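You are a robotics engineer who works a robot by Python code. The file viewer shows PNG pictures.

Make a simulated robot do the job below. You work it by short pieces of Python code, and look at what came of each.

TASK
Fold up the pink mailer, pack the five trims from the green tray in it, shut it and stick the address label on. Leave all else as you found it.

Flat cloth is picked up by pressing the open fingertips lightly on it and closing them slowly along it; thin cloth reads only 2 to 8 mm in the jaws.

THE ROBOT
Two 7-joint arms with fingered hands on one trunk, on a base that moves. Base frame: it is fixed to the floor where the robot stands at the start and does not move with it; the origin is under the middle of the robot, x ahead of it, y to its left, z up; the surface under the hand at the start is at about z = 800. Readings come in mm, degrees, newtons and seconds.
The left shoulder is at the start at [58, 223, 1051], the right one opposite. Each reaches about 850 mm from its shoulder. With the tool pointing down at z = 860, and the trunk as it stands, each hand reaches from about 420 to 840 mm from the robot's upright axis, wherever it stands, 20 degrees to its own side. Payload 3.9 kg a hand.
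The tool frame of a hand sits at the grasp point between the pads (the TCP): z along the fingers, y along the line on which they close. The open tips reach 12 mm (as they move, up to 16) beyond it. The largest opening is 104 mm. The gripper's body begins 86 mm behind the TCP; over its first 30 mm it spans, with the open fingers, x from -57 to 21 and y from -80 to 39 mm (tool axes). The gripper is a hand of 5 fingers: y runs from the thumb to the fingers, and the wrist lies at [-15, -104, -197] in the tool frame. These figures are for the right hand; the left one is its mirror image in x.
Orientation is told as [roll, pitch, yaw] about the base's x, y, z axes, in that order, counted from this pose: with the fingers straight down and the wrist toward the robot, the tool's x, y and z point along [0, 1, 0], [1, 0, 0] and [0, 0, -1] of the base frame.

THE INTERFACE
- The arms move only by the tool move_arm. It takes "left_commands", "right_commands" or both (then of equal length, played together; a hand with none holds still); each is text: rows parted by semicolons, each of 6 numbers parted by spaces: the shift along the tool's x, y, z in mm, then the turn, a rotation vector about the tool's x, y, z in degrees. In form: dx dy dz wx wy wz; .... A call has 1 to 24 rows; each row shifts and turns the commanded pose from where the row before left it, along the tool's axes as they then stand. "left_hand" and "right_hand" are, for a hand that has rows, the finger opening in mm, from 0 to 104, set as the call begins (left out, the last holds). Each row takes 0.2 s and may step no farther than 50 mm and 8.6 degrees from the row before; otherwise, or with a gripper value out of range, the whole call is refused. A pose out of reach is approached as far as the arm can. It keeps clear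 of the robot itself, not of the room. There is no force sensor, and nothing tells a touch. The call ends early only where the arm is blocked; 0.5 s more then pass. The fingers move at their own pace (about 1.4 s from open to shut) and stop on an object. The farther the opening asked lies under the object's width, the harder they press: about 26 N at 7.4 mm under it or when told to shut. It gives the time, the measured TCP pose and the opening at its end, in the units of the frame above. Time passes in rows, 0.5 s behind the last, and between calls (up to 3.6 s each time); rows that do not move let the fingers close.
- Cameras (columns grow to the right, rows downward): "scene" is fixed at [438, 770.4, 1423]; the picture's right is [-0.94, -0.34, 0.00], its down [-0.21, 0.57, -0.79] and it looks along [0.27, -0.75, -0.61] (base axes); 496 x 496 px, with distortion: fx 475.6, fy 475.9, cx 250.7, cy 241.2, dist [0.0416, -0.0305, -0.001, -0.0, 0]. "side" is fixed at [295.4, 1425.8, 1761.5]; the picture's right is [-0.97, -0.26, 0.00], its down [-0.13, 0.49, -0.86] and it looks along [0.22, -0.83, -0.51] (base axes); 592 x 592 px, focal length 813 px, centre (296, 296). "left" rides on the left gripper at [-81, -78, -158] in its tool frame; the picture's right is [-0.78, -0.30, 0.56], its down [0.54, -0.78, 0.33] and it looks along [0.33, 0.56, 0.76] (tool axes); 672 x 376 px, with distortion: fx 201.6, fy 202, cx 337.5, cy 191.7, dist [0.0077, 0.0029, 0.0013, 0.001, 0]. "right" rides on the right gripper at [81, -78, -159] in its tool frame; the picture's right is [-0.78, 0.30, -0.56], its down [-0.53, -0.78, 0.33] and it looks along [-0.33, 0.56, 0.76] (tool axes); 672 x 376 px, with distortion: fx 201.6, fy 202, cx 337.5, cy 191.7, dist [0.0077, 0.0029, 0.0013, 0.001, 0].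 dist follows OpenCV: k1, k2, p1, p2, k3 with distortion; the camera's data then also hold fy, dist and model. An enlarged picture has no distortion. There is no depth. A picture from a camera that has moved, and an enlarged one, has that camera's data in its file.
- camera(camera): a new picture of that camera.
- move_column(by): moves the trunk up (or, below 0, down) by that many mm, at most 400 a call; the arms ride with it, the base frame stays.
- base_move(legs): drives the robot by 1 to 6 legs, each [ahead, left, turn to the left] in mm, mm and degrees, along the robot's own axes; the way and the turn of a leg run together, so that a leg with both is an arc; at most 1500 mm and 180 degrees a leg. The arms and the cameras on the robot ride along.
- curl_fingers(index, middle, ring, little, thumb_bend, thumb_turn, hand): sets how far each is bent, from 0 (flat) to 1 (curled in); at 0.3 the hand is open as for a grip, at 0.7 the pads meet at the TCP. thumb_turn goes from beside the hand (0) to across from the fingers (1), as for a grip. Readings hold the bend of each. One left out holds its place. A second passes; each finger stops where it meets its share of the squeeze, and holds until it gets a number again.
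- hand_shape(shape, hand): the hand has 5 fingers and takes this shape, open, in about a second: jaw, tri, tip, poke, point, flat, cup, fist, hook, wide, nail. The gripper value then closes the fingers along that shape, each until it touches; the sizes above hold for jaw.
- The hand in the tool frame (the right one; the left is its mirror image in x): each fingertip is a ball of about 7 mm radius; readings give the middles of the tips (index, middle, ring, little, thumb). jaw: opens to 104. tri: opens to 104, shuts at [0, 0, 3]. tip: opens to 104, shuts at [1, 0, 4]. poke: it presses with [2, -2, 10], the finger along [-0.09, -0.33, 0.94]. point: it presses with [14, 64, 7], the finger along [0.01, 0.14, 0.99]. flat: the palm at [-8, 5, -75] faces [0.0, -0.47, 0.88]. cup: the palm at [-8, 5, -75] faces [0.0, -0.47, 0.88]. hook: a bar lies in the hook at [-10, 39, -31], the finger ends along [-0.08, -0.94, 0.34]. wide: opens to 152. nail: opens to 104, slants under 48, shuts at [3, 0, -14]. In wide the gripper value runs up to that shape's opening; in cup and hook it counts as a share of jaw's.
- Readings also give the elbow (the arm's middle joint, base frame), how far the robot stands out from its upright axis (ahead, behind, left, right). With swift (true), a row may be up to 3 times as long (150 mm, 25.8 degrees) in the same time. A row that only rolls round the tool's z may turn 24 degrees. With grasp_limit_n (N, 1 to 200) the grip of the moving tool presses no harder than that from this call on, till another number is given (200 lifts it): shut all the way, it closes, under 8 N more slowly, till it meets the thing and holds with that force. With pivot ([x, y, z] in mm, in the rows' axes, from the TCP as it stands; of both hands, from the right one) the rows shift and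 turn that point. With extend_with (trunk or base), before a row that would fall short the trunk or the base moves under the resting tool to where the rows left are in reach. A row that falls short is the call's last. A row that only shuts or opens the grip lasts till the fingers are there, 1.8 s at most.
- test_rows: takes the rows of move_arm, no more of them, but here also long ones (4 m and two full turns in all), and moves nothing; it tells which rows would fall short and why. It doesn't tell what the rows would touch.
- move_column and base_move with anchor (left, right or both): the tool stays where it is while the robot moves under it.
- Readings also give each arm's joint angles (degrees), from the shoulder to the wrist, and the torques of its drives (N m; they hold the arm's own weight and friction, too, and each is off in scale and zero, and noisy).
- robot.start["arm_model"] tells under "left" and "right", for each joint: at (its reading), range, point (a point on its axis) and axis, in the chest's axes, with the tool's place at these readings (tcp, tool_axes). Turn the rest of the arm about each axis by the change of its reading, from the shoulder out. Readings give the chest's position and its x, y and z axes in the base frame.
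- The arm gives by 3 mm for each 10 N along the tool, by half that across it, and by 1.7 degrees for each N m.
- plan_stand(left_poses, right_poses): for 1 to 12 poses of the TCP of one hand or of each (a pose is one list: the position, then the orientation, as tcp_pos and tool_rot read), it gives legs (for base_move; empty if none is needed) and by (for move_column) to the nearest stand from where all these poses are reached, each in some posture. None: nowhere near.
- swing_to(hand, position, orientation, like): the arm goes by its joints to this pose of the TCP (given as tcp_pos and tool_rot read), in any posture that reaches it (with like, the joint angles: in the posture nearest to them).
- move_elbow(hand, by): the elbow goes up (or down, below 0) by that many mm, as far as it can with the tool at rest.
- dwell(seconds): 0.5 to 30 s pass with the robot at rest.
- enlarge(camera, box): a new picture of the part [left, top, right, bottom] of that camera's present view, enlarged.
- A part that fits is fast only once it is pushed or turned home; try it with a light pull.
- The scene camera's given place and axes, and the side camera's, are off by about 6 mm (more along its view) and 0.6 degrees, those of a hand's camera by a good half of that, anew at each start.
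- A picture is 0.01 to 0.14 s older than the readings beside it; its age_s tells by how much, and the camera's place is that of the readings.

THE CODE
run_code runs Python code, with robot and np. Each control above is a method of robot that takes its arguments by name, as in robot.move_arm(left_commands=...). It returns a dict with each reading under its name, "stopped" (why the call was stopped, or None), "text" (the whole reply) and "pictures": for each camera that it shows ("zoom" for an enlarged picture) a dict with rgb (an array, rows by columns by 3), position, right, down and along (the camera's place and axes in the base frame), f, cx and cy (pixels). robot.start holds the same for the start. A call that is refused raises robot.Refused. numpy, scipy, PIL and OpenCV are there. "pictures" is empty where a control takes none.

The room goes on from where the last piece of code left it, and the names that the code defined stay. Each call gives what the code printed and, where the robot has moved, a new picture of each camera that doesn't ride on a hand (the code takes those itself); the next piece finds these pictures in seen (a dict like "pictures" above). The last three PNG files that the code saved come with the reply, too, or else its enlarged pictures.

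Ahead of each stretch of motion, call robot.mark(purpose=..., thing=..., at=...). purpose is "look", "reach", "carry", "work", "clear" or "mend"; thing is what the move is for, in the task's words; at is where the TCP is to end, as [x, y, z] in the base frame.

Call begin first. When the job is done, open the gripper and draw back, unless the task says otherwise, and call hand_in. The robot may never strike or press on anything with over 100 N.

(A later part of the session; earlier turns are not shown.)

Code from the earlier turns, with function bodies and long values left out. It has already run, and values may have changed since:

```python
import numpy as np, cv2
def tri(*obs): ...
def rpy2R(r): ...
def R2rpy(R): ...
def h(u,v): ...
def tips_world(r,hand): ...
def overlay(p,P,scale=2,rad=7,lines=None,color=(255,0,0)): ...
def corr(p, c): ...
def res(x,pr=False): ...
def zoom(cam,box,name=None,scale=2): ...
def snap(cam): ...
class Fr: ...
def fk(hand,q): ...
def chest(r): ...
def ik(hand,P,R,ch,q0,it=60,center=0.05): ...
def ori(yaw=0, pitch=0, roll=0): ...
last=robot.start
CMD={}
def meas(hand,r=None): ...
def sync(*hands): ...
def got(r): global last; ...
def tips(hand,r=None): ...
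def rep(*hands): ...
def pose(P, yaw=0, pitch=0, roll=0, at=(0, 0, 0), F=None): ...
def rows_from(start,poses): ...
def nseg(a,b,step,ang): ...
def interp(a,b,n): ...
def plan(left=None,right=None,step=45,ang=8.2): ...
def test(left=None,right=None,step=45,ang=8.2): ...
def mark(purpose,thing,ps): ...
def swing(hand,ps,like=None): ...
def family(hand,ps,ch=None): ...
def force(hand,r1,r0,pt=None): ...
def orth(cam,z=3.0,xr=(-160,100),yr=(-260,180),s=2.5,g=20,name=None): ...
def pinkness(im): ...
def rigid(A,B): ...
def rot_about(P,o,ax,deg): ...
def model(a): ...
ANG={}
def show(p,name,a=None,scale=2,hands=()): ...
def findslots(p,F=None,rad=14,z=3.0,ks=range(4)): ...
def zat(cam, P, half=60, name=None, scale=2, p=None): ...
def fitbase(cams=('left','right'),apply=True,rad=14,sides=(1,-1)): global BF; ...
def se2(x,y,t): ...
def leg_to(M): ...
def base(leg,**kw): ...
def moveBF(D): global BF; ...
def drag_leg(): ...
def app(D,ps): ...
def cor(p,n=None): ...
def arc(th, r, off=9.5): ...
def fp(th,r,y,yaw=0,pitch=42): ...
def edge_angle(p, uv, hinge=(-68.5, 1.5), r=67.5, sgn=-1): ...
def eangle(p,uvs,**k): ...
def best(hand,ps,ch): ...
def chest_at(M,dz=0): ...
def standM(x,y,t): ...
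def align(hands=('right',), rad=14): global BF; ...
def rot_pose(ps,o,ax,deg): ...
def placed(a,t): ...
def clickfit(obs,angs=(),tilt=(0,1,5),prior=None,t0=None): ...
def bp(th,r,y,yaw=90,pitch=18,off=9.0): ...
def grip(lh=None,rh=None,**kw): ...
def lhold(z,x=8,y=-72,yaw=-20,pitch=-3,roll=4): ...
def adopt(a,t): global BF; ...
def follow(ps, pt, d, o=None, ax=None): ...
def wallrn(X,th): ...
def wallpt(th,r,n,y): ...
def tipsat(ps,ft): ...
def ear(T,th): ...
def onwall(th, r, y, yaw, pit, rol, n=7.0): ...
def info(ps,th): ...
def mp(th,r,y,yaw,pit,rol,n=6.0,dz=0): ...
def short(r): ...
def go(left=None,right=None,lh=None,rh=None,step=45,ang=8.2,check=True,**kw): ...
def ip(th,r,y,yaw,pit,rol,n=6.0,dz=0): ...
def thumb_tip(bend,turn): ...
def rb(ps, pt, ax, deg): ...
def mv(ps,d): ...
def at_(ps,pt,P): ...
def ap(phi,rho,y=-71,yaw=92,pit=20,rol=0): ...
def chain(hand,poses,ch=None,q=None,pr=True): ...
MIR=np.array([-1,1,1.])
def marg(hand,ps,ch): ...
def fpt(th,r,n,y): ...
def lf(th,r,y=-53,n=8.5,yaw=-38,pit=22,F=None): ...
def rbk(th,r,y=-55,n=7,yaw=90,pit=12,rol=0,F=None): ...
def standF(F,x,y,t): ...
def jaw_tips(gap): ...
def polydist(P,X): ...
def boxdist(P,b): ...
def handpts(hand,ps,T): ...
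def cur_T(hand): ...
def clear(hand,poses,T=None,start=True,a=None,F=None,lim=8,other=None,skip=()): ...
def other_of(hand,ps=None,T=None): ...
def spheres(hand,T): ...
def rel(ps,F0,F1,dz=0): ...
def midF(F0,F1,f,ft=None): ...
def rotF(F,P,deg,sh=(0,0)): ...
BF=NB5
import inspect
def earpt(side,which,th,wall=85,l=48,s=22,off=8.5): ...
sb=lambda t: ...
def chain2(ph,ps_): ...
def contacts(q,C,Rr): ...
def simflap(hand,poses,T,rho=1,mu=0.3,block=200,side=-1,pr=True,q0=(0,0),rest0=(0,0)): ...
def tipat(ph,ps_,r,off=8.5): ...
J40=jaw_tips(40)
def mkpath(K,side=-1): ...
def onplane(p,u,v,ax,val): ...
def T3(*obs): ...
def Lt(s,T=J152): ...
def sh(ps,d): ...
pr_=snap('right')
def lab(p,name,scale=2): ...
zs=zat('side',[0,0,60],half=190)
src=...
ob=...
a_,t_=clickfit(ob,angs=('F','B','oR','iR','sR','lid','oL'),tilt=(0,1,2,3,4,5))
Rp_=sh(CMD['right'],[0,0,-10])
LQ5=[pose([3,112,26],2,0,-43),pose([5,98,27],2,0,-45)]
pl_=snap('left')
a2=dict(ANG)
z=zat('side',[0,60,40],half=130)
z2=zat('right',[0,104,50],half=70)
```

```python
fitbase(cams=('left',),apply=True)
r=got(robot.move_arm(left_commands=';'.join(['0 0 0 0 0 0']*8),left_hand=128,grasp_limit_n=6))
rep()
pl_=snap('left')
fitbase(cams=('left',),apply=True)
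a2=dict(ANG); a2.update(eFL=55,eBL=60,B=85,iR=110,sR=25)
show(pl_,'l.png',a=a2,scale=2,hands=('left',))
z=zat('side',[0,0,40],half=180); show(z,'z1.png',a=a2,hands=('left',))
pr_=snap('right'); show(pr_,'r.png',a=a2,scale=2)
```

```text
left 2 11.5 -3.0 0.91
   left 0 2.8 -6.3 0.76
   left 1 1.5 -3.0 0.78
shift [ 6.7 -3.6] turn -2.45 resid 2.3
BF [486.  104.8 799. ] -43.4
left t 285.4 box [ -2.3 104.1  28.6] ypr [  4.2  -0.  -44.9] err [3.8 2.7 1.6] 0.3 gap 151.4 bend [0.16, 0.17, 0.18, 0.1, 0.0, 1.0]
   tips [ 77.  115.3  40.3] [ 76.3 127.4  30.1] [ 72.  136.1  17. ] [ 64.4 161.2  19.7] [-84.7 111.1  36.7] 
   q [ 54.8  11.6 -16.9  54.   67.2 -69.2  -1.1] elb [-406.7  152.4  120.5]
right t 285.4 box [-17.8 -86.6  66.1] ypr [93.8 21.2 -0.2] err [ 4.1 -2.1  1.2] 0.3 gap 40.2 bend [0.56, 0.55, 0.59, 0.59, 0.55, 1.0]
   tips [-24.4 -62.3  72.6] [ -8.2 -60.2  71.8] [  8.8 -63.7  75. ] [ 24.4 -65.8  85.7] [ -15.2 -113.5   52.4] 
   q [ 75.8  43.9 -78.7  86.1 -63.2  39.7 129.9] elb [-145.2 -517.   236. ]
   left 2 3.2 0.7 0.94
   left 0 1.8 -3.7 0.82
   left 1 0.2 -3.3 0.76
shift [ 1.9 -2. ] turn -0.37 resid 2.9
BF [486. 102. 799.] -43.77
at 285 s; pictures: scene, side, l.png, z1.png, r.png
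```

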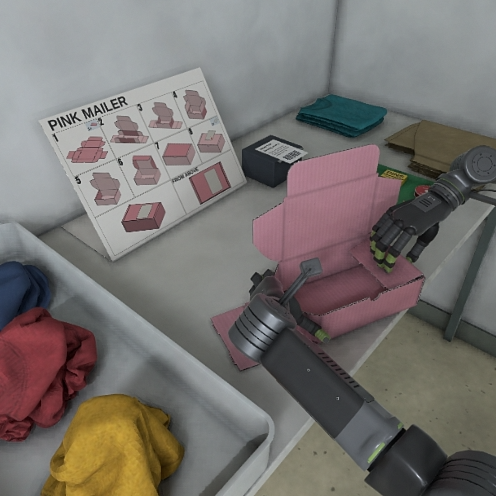

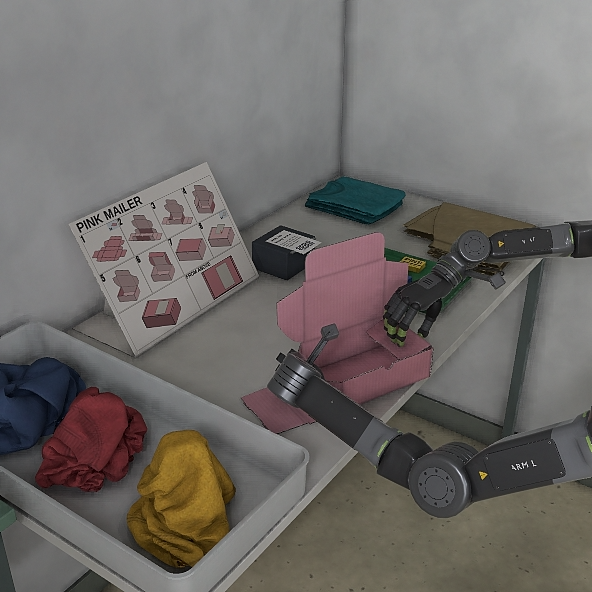

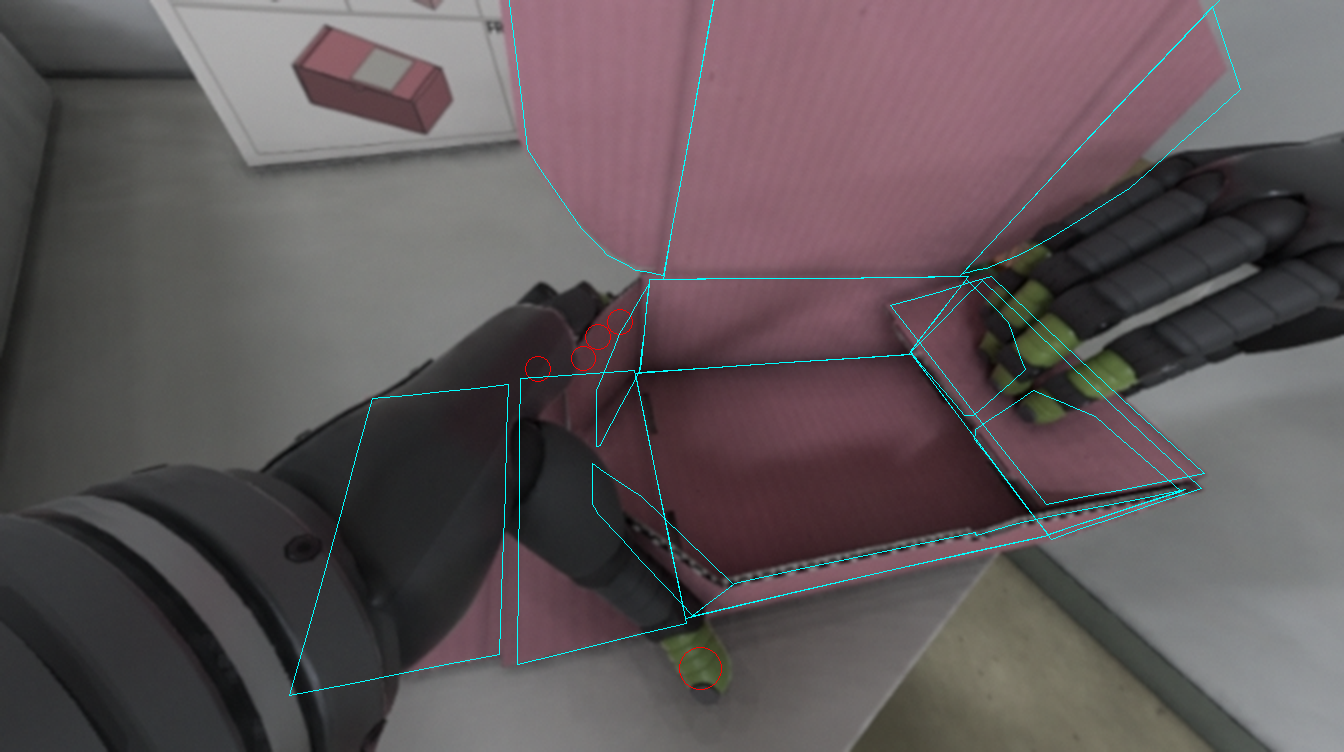

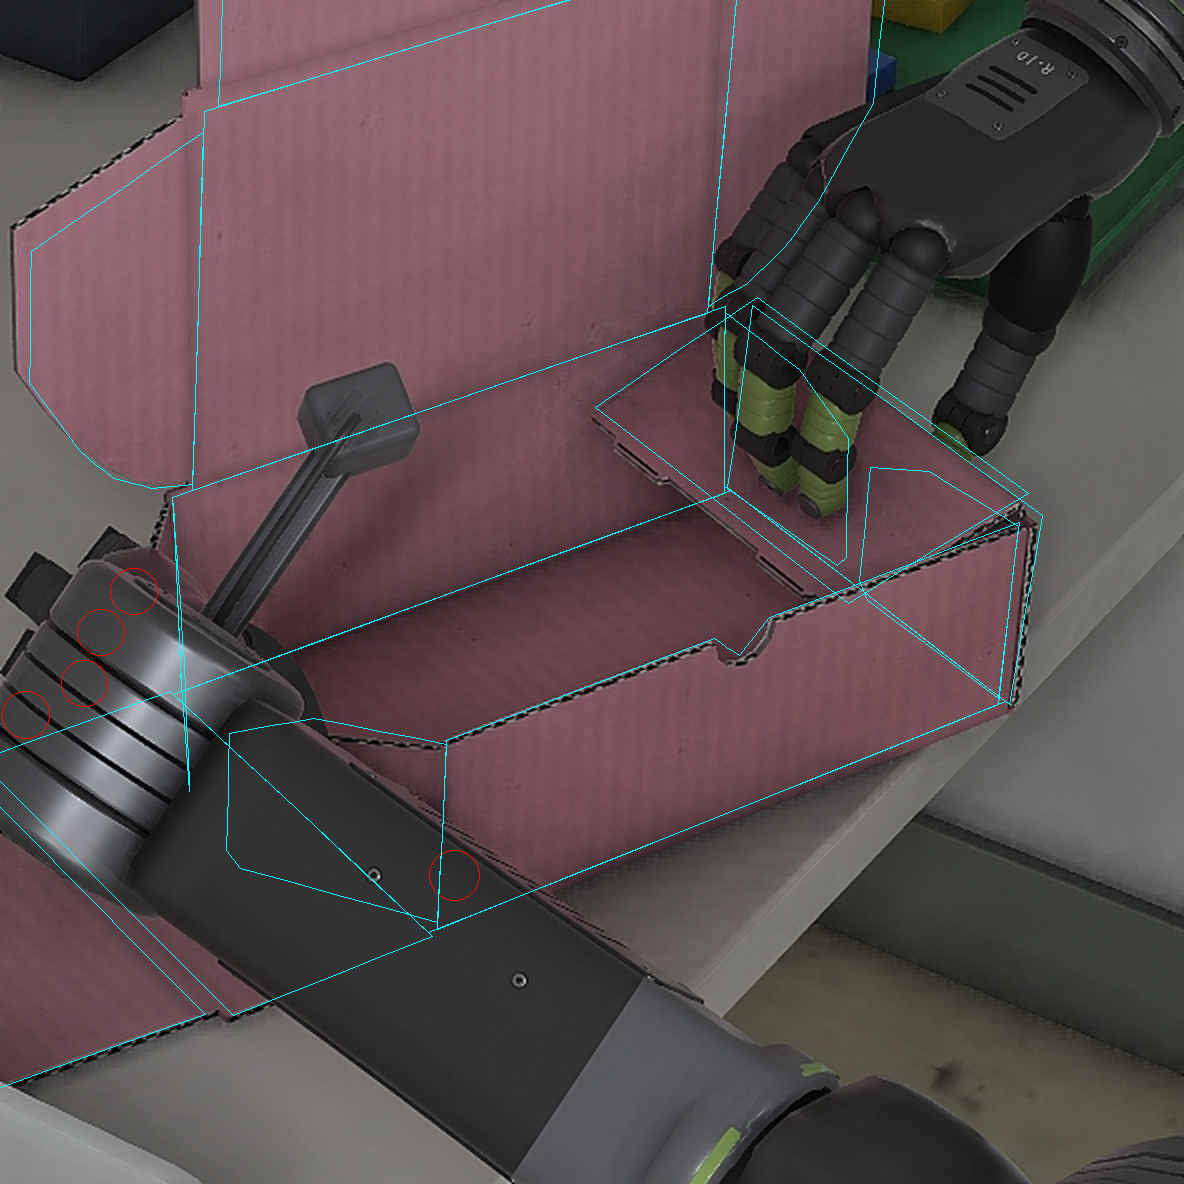

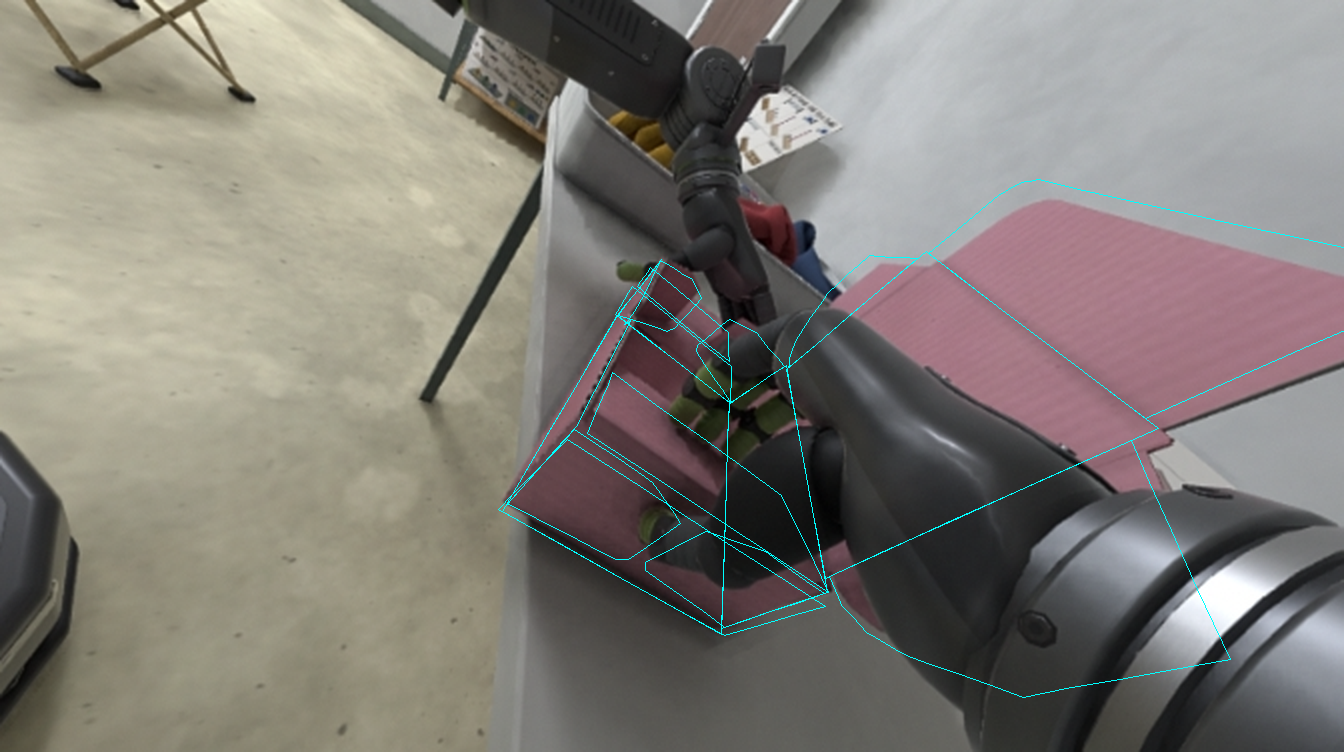

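```python
sync('right')
TH=J40[4]
def thp(x,y,z,p,yw=90,side=-1): return pose([x,side*y,z],-side*yw,p,0,at=TH*(MIR if side>0 else 1))
S8=[CMD['right']]*3+[thp(-14,115,49,16,92),thp(-14,116,45,11,91)]
go(right=S8,step=3,ang=3)
rep()
pl_=snap('left')
fitbase(cams=('left',),apply=True)
a2=dict(ANG); a2.update(eFL=50,eBL=50,B=88,iR=125,sR=40,oR=88,lid=3)
show(pl_,'l.png',a=a2,scale=2,hands=('right',))
z=zat('side',[-20,-70,40],half=90); show(z,'z1.png',a=a2)
z2=zat('right',[-40,-85,60],half=60,name='z2.png')
```

```text
left t 287.7 box [ -4.6 104.5  27.6] ypr [  4.8  -0.  -44.8] err [4.1 1.1 0.6] 0.2 gap 147.0 bend [0.18, 0.19, 0.2, 0.14, 0.0, 1.0]
   tips [ 73.1 113.4  38.1] [ 73.4 126.2  26.8] [ 67.7 136.1  15.2] [ 59.8 160.5  17. ] [-85.2 106.8  35.2] 
   q [ 54.6  11.5 -17.   54.4  66.9 -69.   -0.7] elb [-410.   150.8  120.7]
right t 287.7 box [-16.4 -86.4  53.7] ypr [91.2 10.7 -0. ] err [-1.9  2.3  0.3] 0.3 gap 39.8 bend [0.56, 0.56, 0.59, 0.59, 0.55, 1.0]
   tips [-23.  -60.3  54.5] [ -5.8 -59.6  55.6] [ 10.7 -64.5  57.8] [ 26.6 -64.2  69.5] [ -14.5 -113.8   45.4] 
   q [ 83.2  41.4 -87.   86.  -73.2  41.8 144.4] elb [-132.1 -497.7  261.3]
   left 2 0.5 -0.7 0.94
too few slots
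at 288 s; pictures: scene, side, l.png, z1.png, z2.png
```

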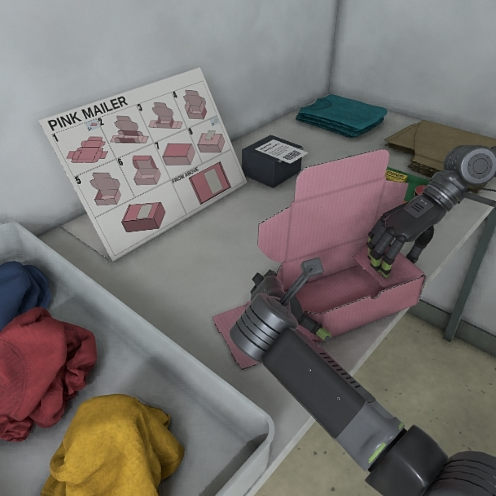

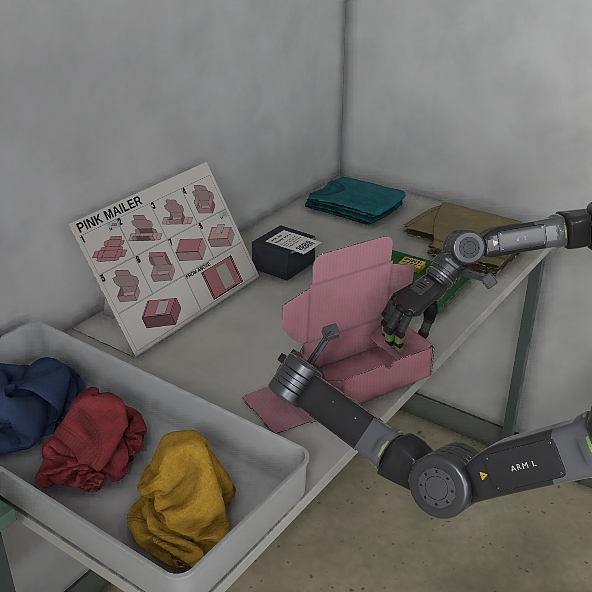

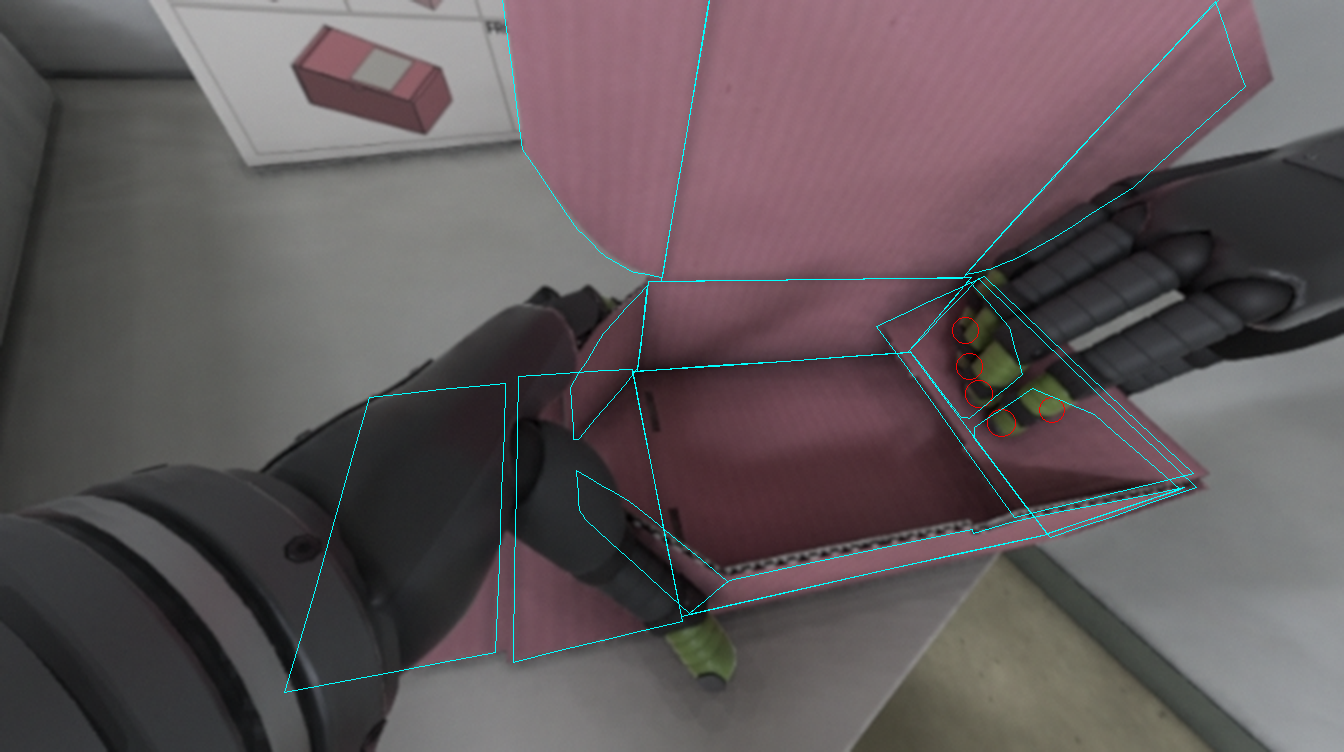

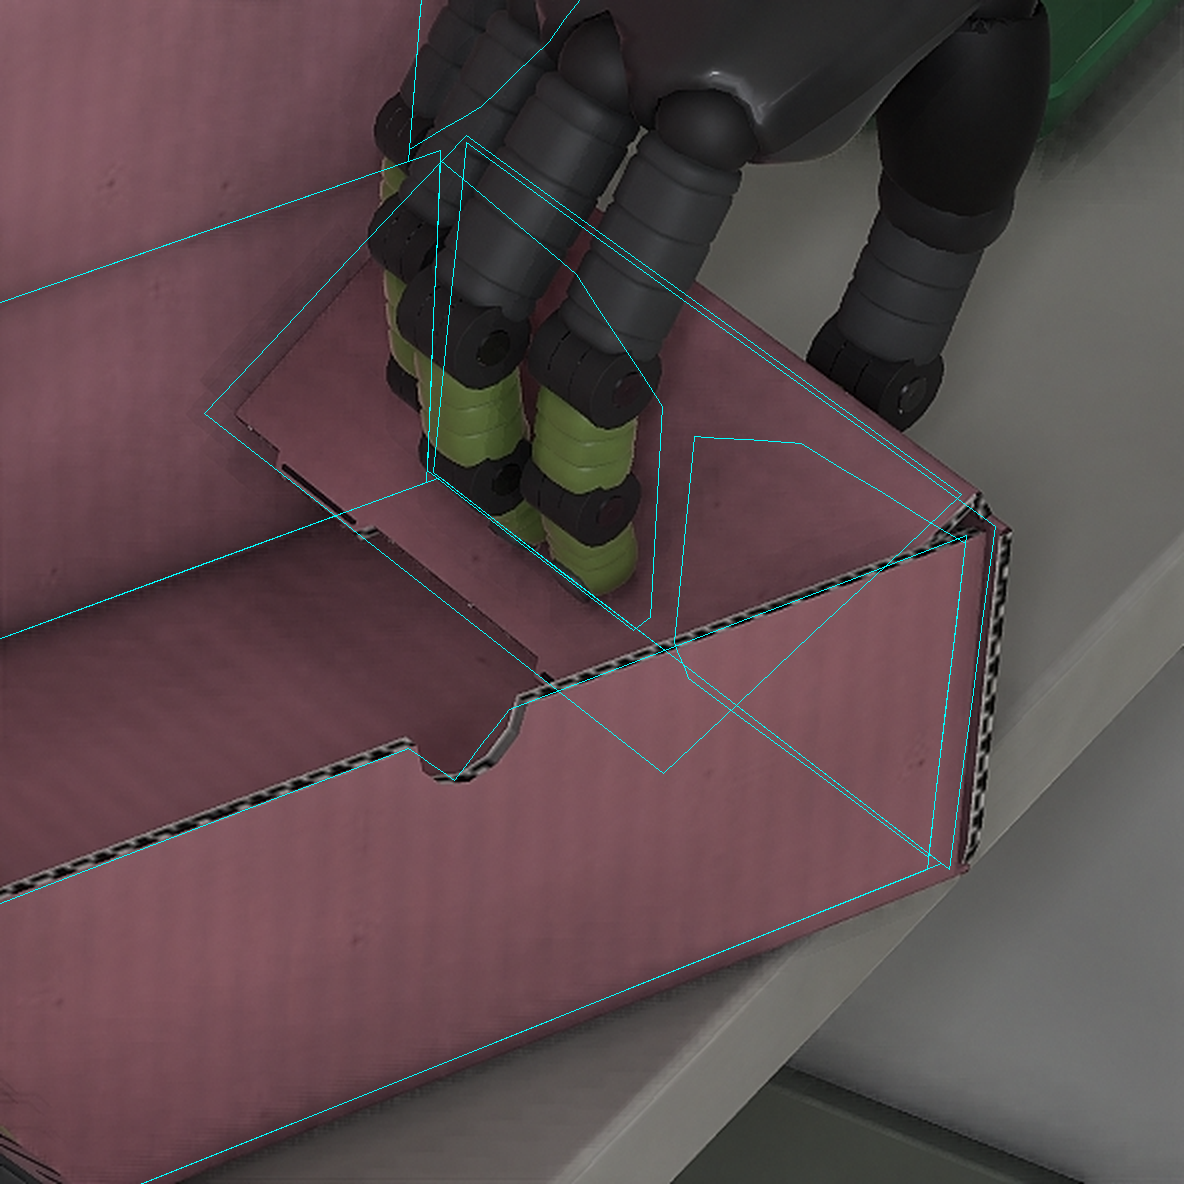

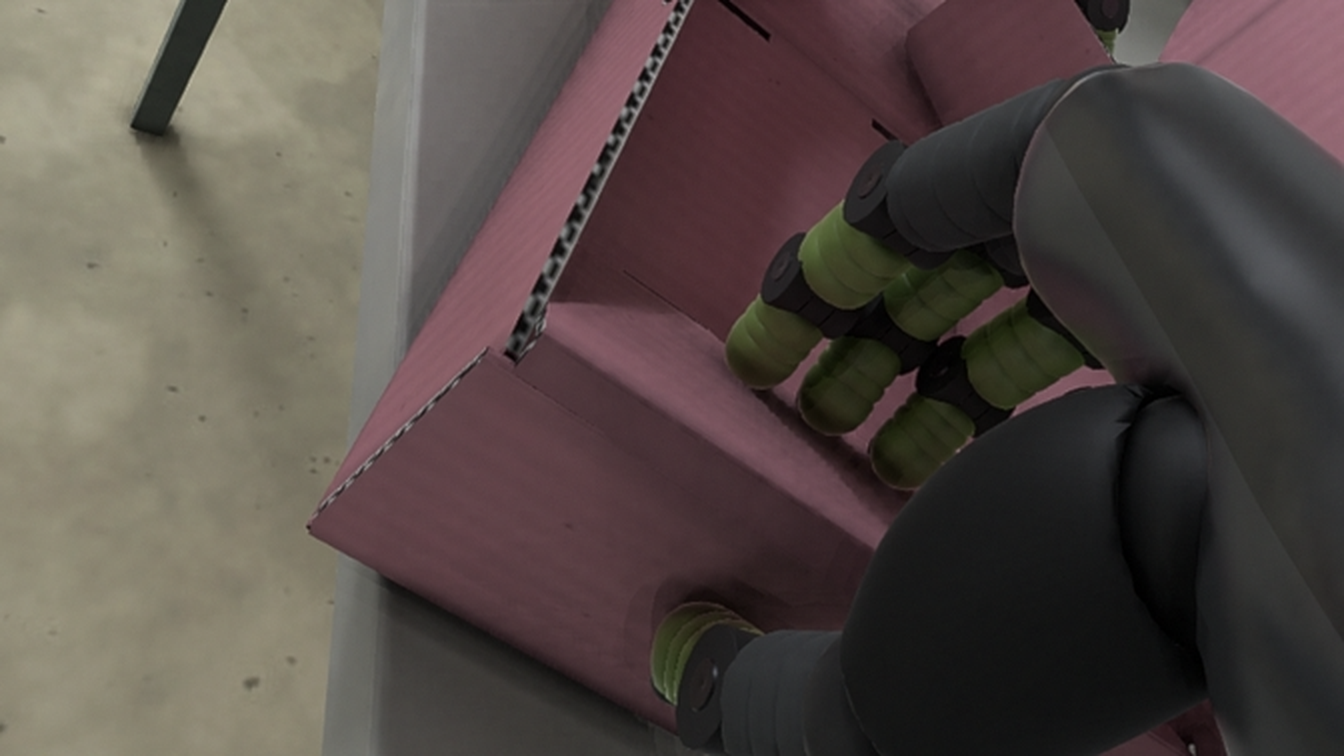

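```python
S9=[thp(-12,117,38,4,91)]
go(right=S9,step=3,ang=3)
rep('right')
c0_=CMD['right']
S10=[sh(c0_,[0,-0.6*i,0]) for i in range(1,9)]
go(right=S10,rh=0,step=3)
rep()
pl_=snap('left')
a2=dict(ANG); a2.update(eFL=50,eBL=50,B=89,F=90,iR=145,sR=40,oR=88,lid=3)
show(pl_,'l.png',a=a2,scale=2,hands=('right',))
z=zat('side',[-20,-70,40],half=90); show(z,'z1.png',a=a2)
```

```text
right t 289.1 box [-14.8 -86.4  42.2] ypr [91.4  3.9  0. ] err [-2.3  2.5 -0.8] 0.4 gap 39.4 bend [0.55, 0.55, 0.59, 0.59, 0.55, 1.0]
   tips [-21.4 -59.6  39.6] [ -3.9 -59.5  40.5] [ 13.5 -62.9  43.7] [ 28.1 -62.3  55.4] [ -13.4 -114.9   36.8] 
   q [ 86.1  37.9 -90.4  82.9 -76.4  46.2 148.5] elb [-124.2 -479.4  270. ]
left t 291.2 box [ -4.8 108.3  27.9] ypr [  5.4  -0.1 -44.8] err [3.9 4.9 0.9] 0.6 gap 137.9 bend [0.19, 0.2, 0.21, 0.14, 0.0, 1.0]
   tips [ 71.5 118.7  38. ] [ 69.1 128.4  25.9] [ 64.1 139.3  13.7] [ 58.3 164.2  17.6] [-80.9 107.4  32.2] 
   q [ 54.5  11.7 -16.9  54.7  66.7 -68.7  -0.3] elb [-410.5  150.2  119.9]
right t 291.2 box [-14.9 -94.4  39.7] ypr [91.3  3.6  0.1] err [-2.4 -0.7 -3.3] 0.5 gap 16.1 bend [0.67, 0.67, 0.67, 0.67, 0.63, 1.0]
   tips [-20.3 -81.9  37.3] [ -3.7 -82.   38.3] [ 11.5 -80.8  41.8] [ 25.9 -79.8  52. ] [ -14.8 -107.6   36.4] 
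   q [ 85.9  38.7 -90.6  83.6 -76.6  46.3 148.4] elb [-125.5 -482.2  272.5]
at 291 s; pictures: scene, side, l.png, z1.png
```

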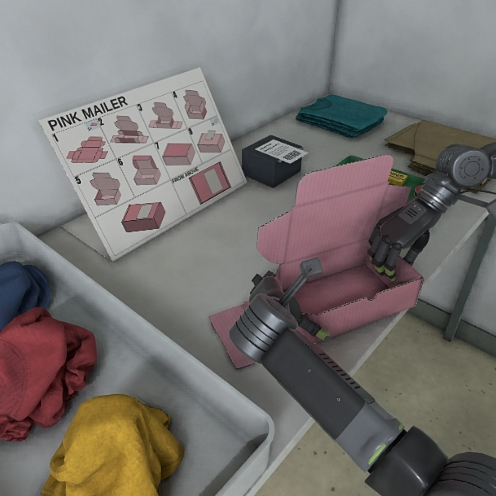

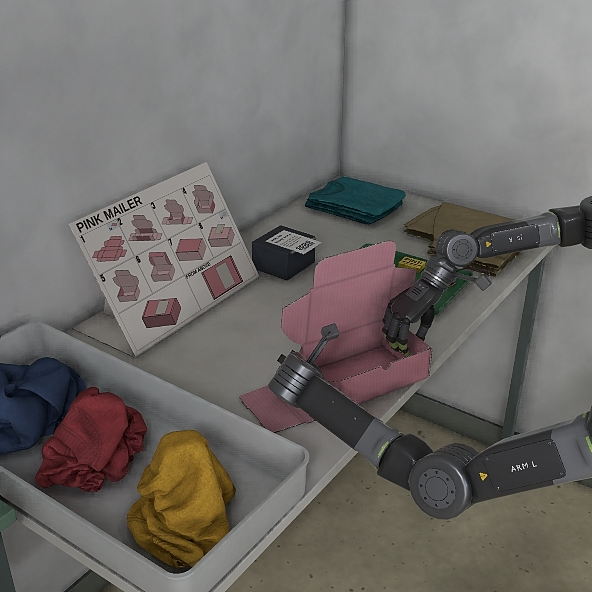

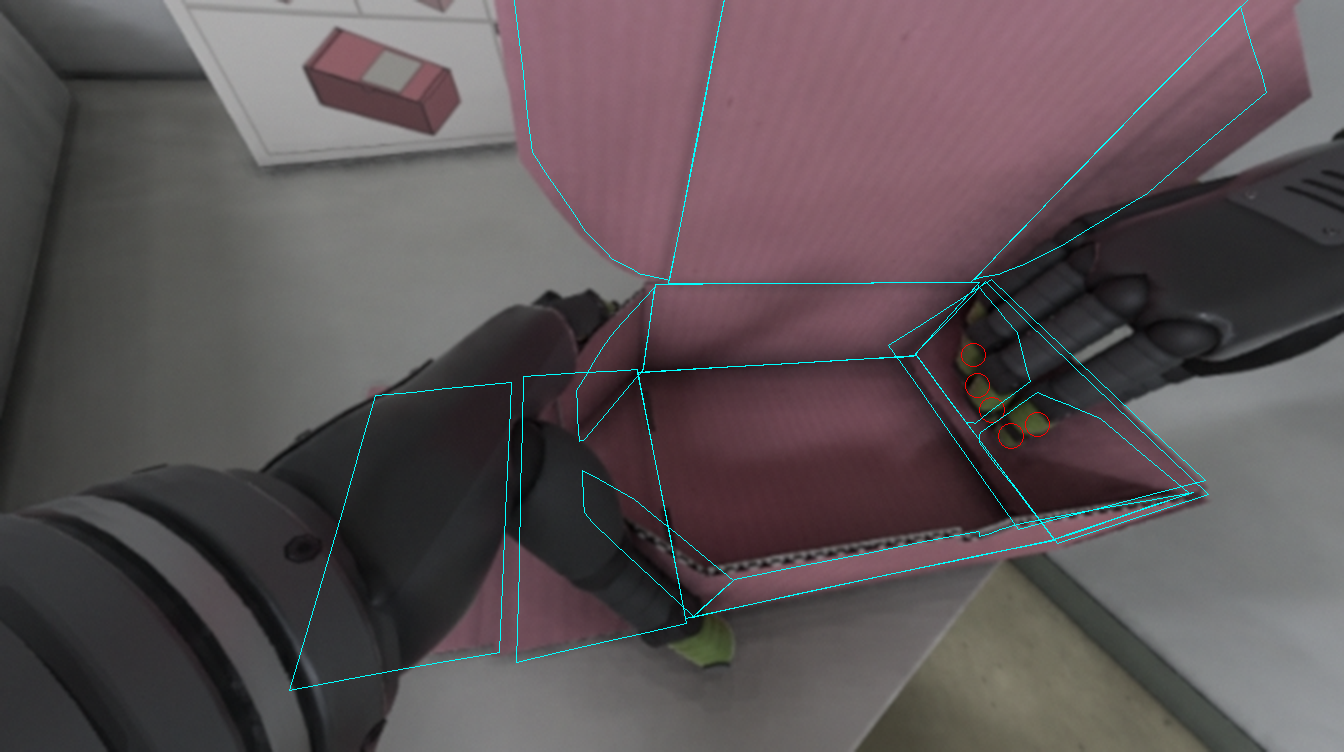

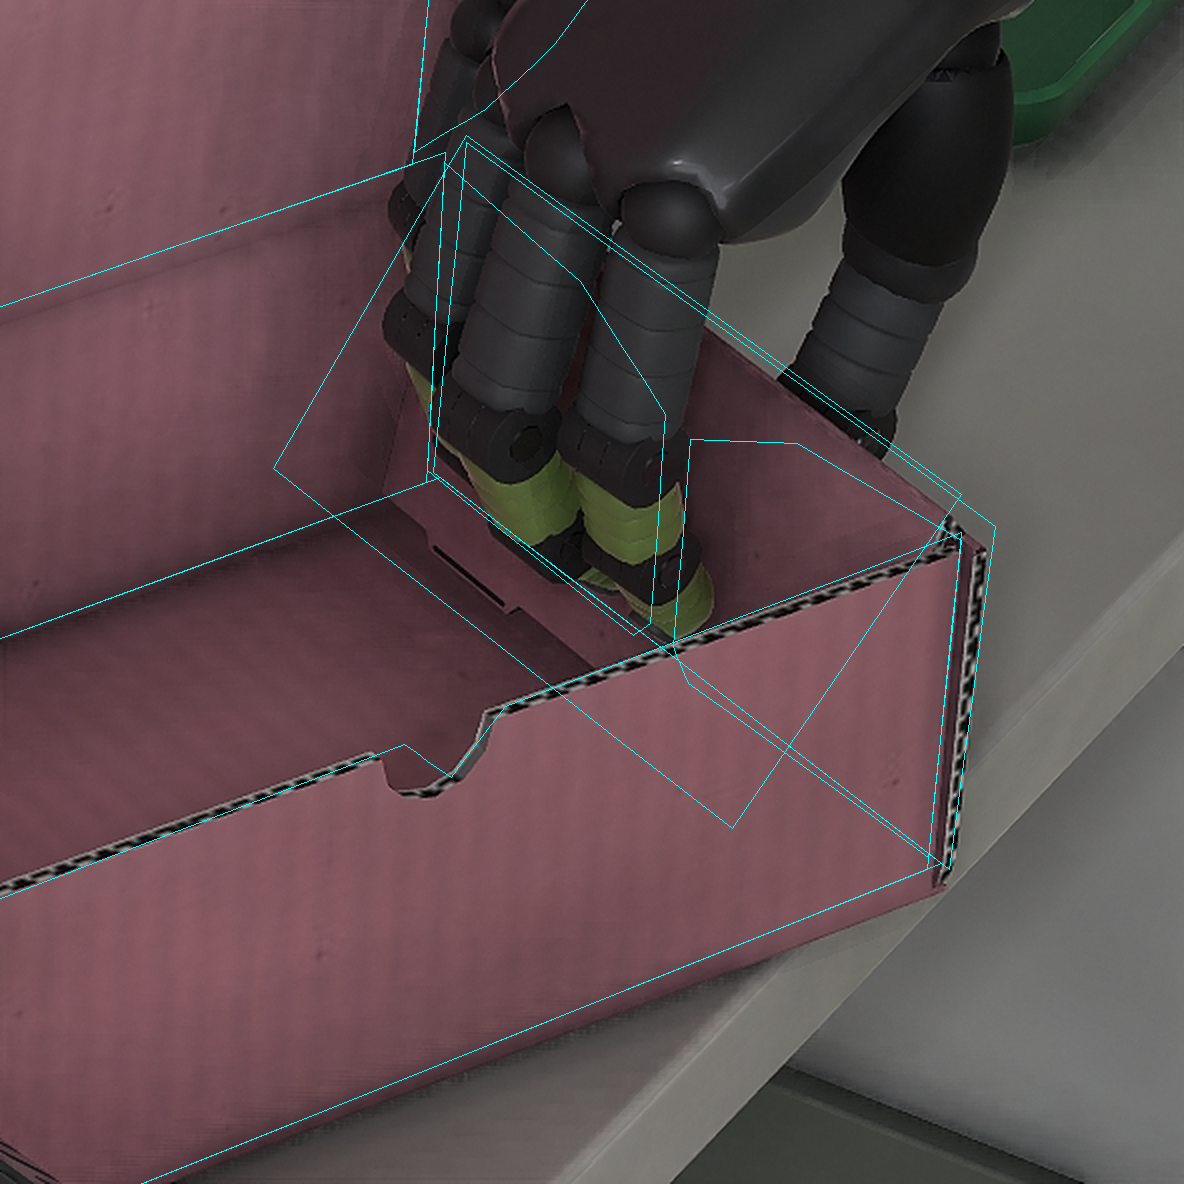

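```python
c0_=CMD['right']
S10=[sh(c0_,[0,-min(6,1.5*i),0]) for i in range(1,11)]
go(right=S10,step=3)
rep()
pl_=snap('left')
z=zat('side',[0,-90,30],half=80,name='z1.png')
z2=zat('left',[10,-100,25],half=70,name='z2.png')
z3=zat('right',[-60,-104,50],half=40,name='z3.png')
```

```text
left t 293.5 box [ -4.3 105.3  26.5] ypr [  5.1  -0.1 -44.9] err [ 4.4  1.9 -0.5] 0.3 gap 138.5 bend [0.19, 0.2, 0.21, 0.14, 0.0, 1.0]
   tips [ 71.3 113.6  37.5] [ 69.8 125.   24.5] [ 64.8 135.9  12.3] [ 59.2 160.8  16.1] [-80.5 104.8  31.7] 
   q [ 54.4  11.6 -17.   54.9  66.7 -68.7  -0.1] elb [-412.   153.9  118.8]
right t 293.5 box [-14.3 -97.9  39.5] ypr [91.4  3.5  0.1] err [-1.8  1.7 -3.5] 0.6 gap 15.8 bend [0.67, 0.68, 0.68, 0.67, 0.64, 1.0]
   tips [-19.7 -85.5  37.1] [ -4.8 -85.6  38. ] [ 12.5 -85.3  41. ] [ 26.5 -83.3  51.8] [ -13.4 -110.    38. ] 
   q [ 85.7  39.6 -90.4  84.2 -76.3  46.4 148. ] elb [-130.3 -485.3  267.8]
at 294 s; pictures: scene, side, z1.png, z2.png, z3.png
```

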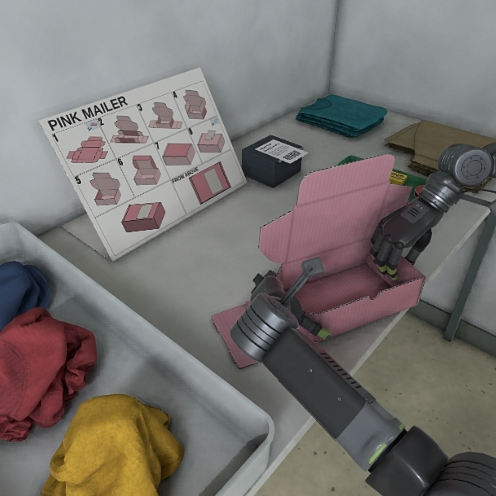

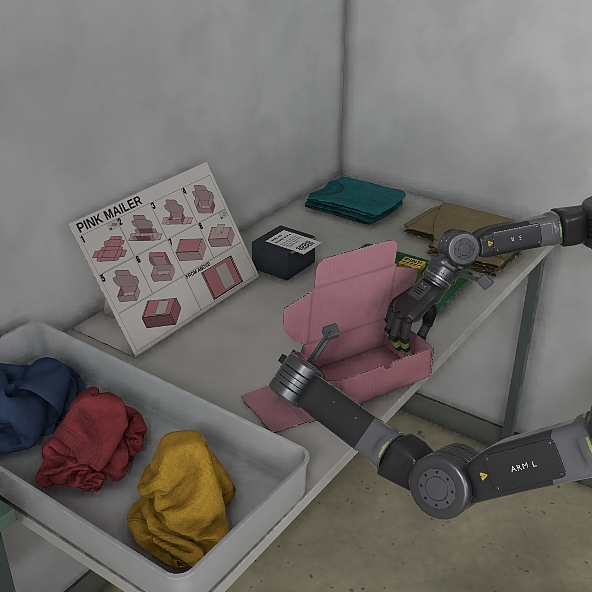

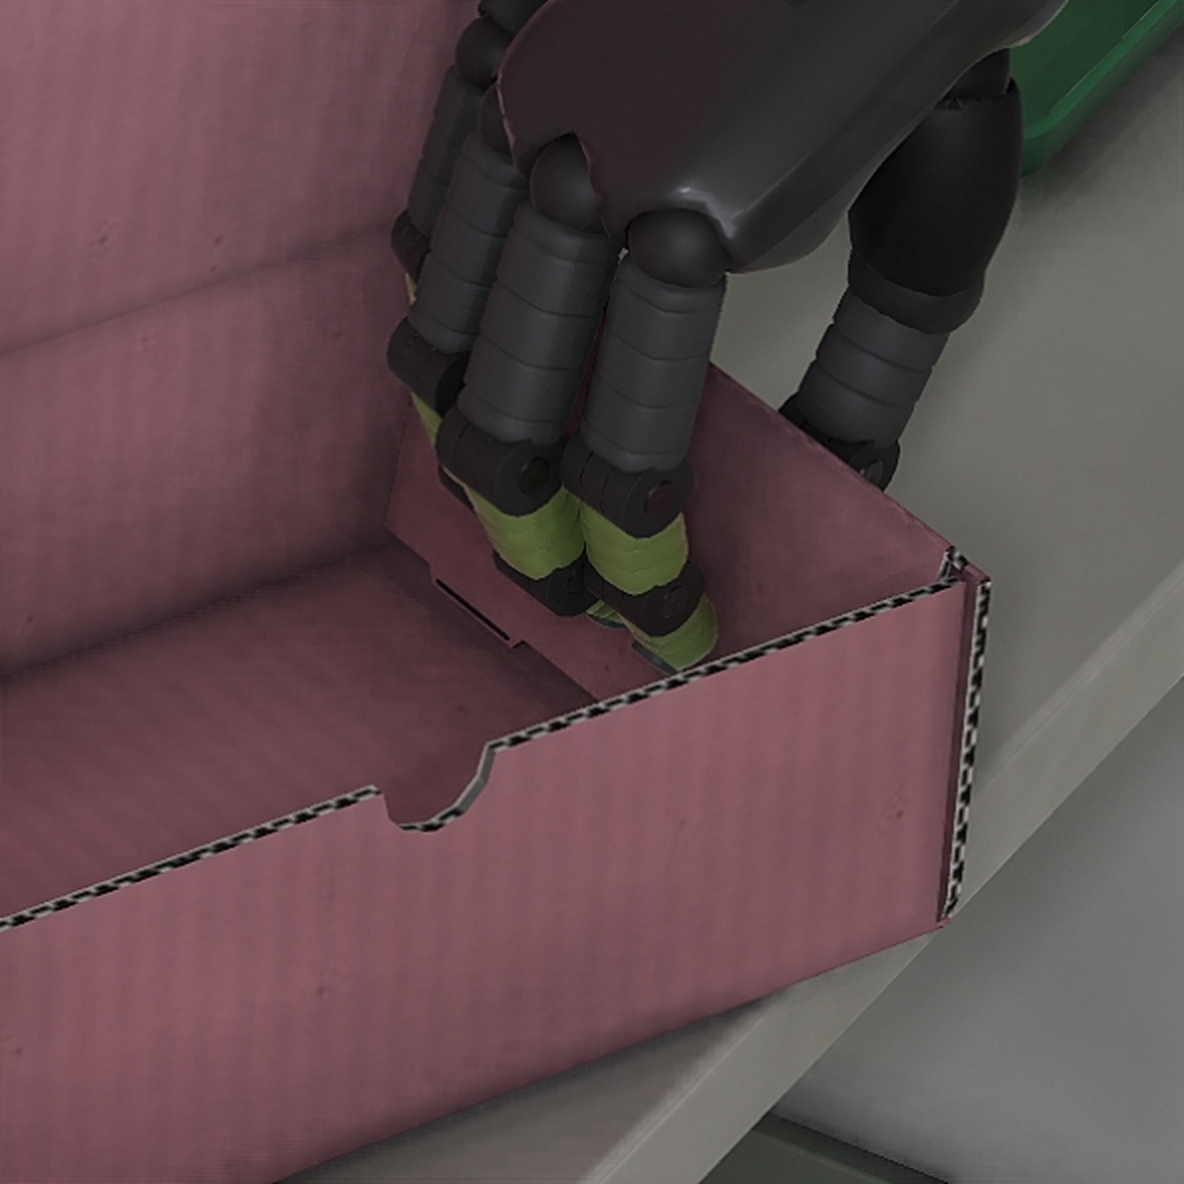

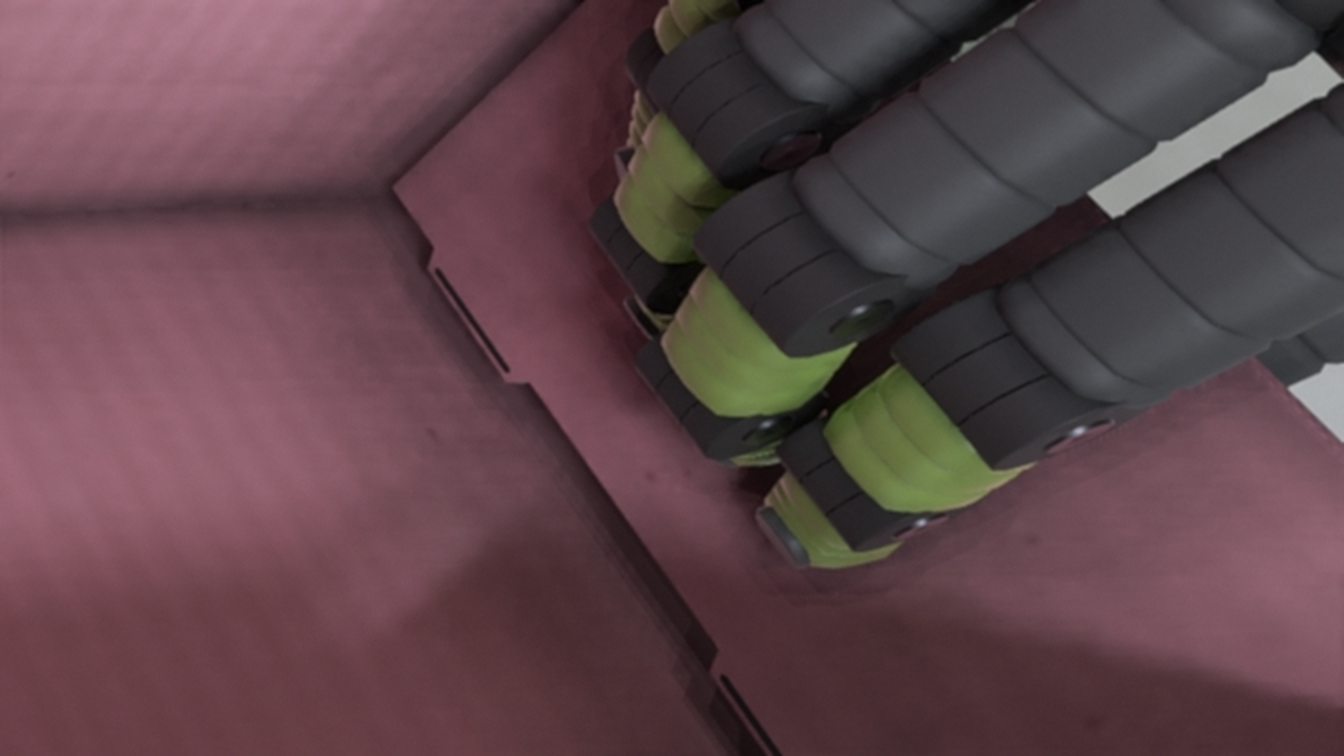

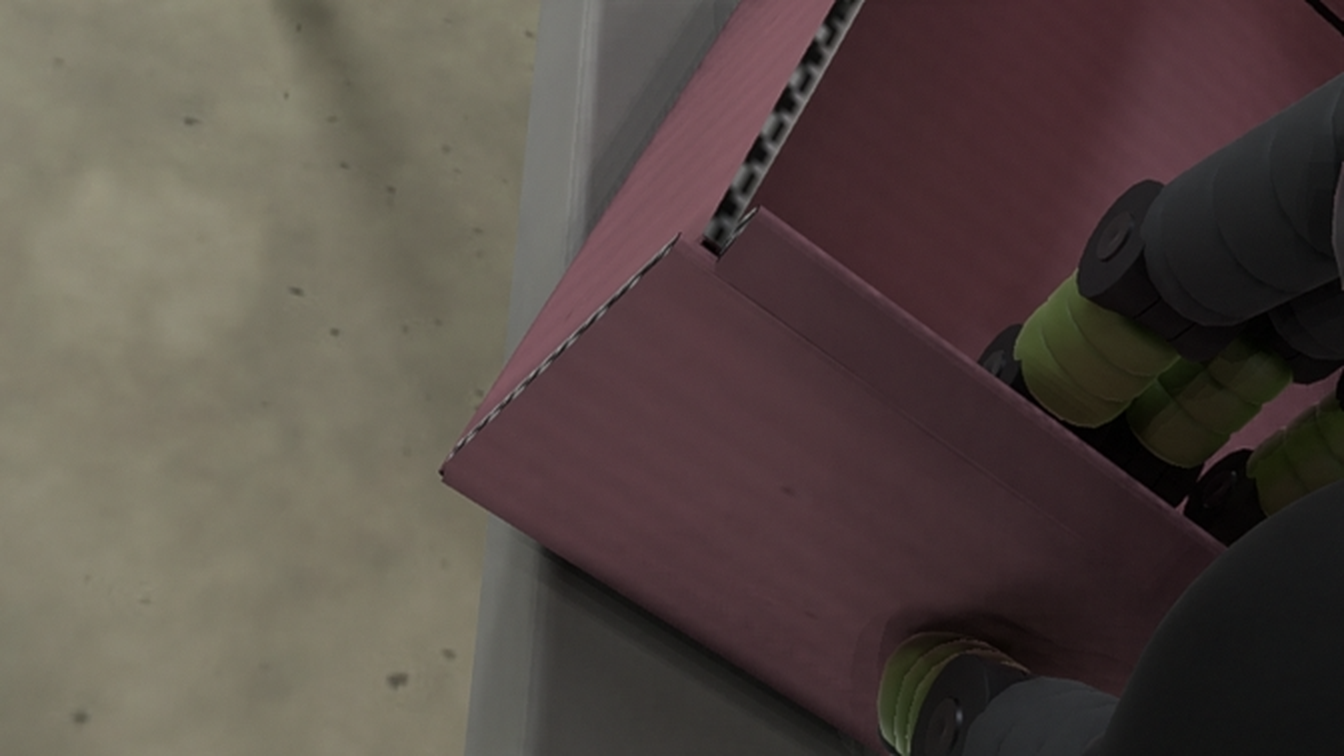

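```python
c0_=CMD['right']; THc=np.array(last['right_fingertips'][4])
S11=[sh(rb(c0_,THc,(1,0,0),-a),[0,-dy,-dz]) for a,dy,dz in((6,1,3),(12,2.5,6))]
for s in S11: print(tipsat(s,cur_T('right'))[[1,4]].round(1).tolist(),R2rpy(BF.R.T@s[1]))
chain('right',S11)
```

```text
[[-2.9, -88.4, 36.1], [-11.7, -112.7, 38.3]] [ 0.1  2.  91. ]
[[-2.9, -90.3, 30.5], [-11.7, -114.2, 35.3]] [ 0.2  8.  91. ]
r tcp [ -12. -101.   39.] wrist [   5. -197.  239.] elb [-122. -470.  281.] [ 88.  37. -93.  82. -78.  51. 151.] e 0.0 mg 21
r tcp [ -12. -102.   34.] wrist [   5. -177.  244.] elb [-119. -451.  285.] [ 89.  33. -93.  79. -81.  56. 154.] e 0.0 mg 18
at 294 s; pictures: none, as the robot has not moved
```

```python
go(right=S11,step=2,ang=2)
rep()
z=zat('side',[0,-90,30],half=80,name='z1.png')
z2=zat('left',[10,-100,25],half=70,name='z2.png')
z3=zat('right',[-60,-104,50],half=40,name='z3.png')
```

```text
left t 295.1 box [ -4.8 105.4  26.7] ypr [  5.1  -0.  -44.9] err [ 3.9  1.9 -0.3] 0.3 gap 135.9 bend [0.2, 0.22, 0.23, 0.16, 0.0, 1.0]
   tips [ 71.1 113.9  36.7] [ 67.6 124.4  24.3] [ 64.2 134.9  11.7] [ 57.4 161.   15.8] [-79.4 105.   30.4] 
   q [ 54.5  11.5 -17.   54.6  66.7 -68.7  -0.4] elb [-411.   153.2  121.9]
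right t 295.1 box [-13.7 -99.9  36.4] ypr [91.1 -8.   0.1] err [-1.3  2.2  2. ] 0.1 gap 15.9 bend [0.69, 0.7, 0.7, 0.67, 0.64, 1.0]
   tips [-19.7 -88.9  33.2] [ -3.2 -88.4  34.7] [ 13.3 -89.   37. ] [ 27.1 -83.3  45.7] [ -11.9 -112.5   36.5] 
   q [ 90.7  33.4 -95.1  79.9 -80.3  55.  154.7] elb [-118.  -449.2  291. ]
at 295 s; pictures: scene, side, z1.png, z2.png, z3.png
```

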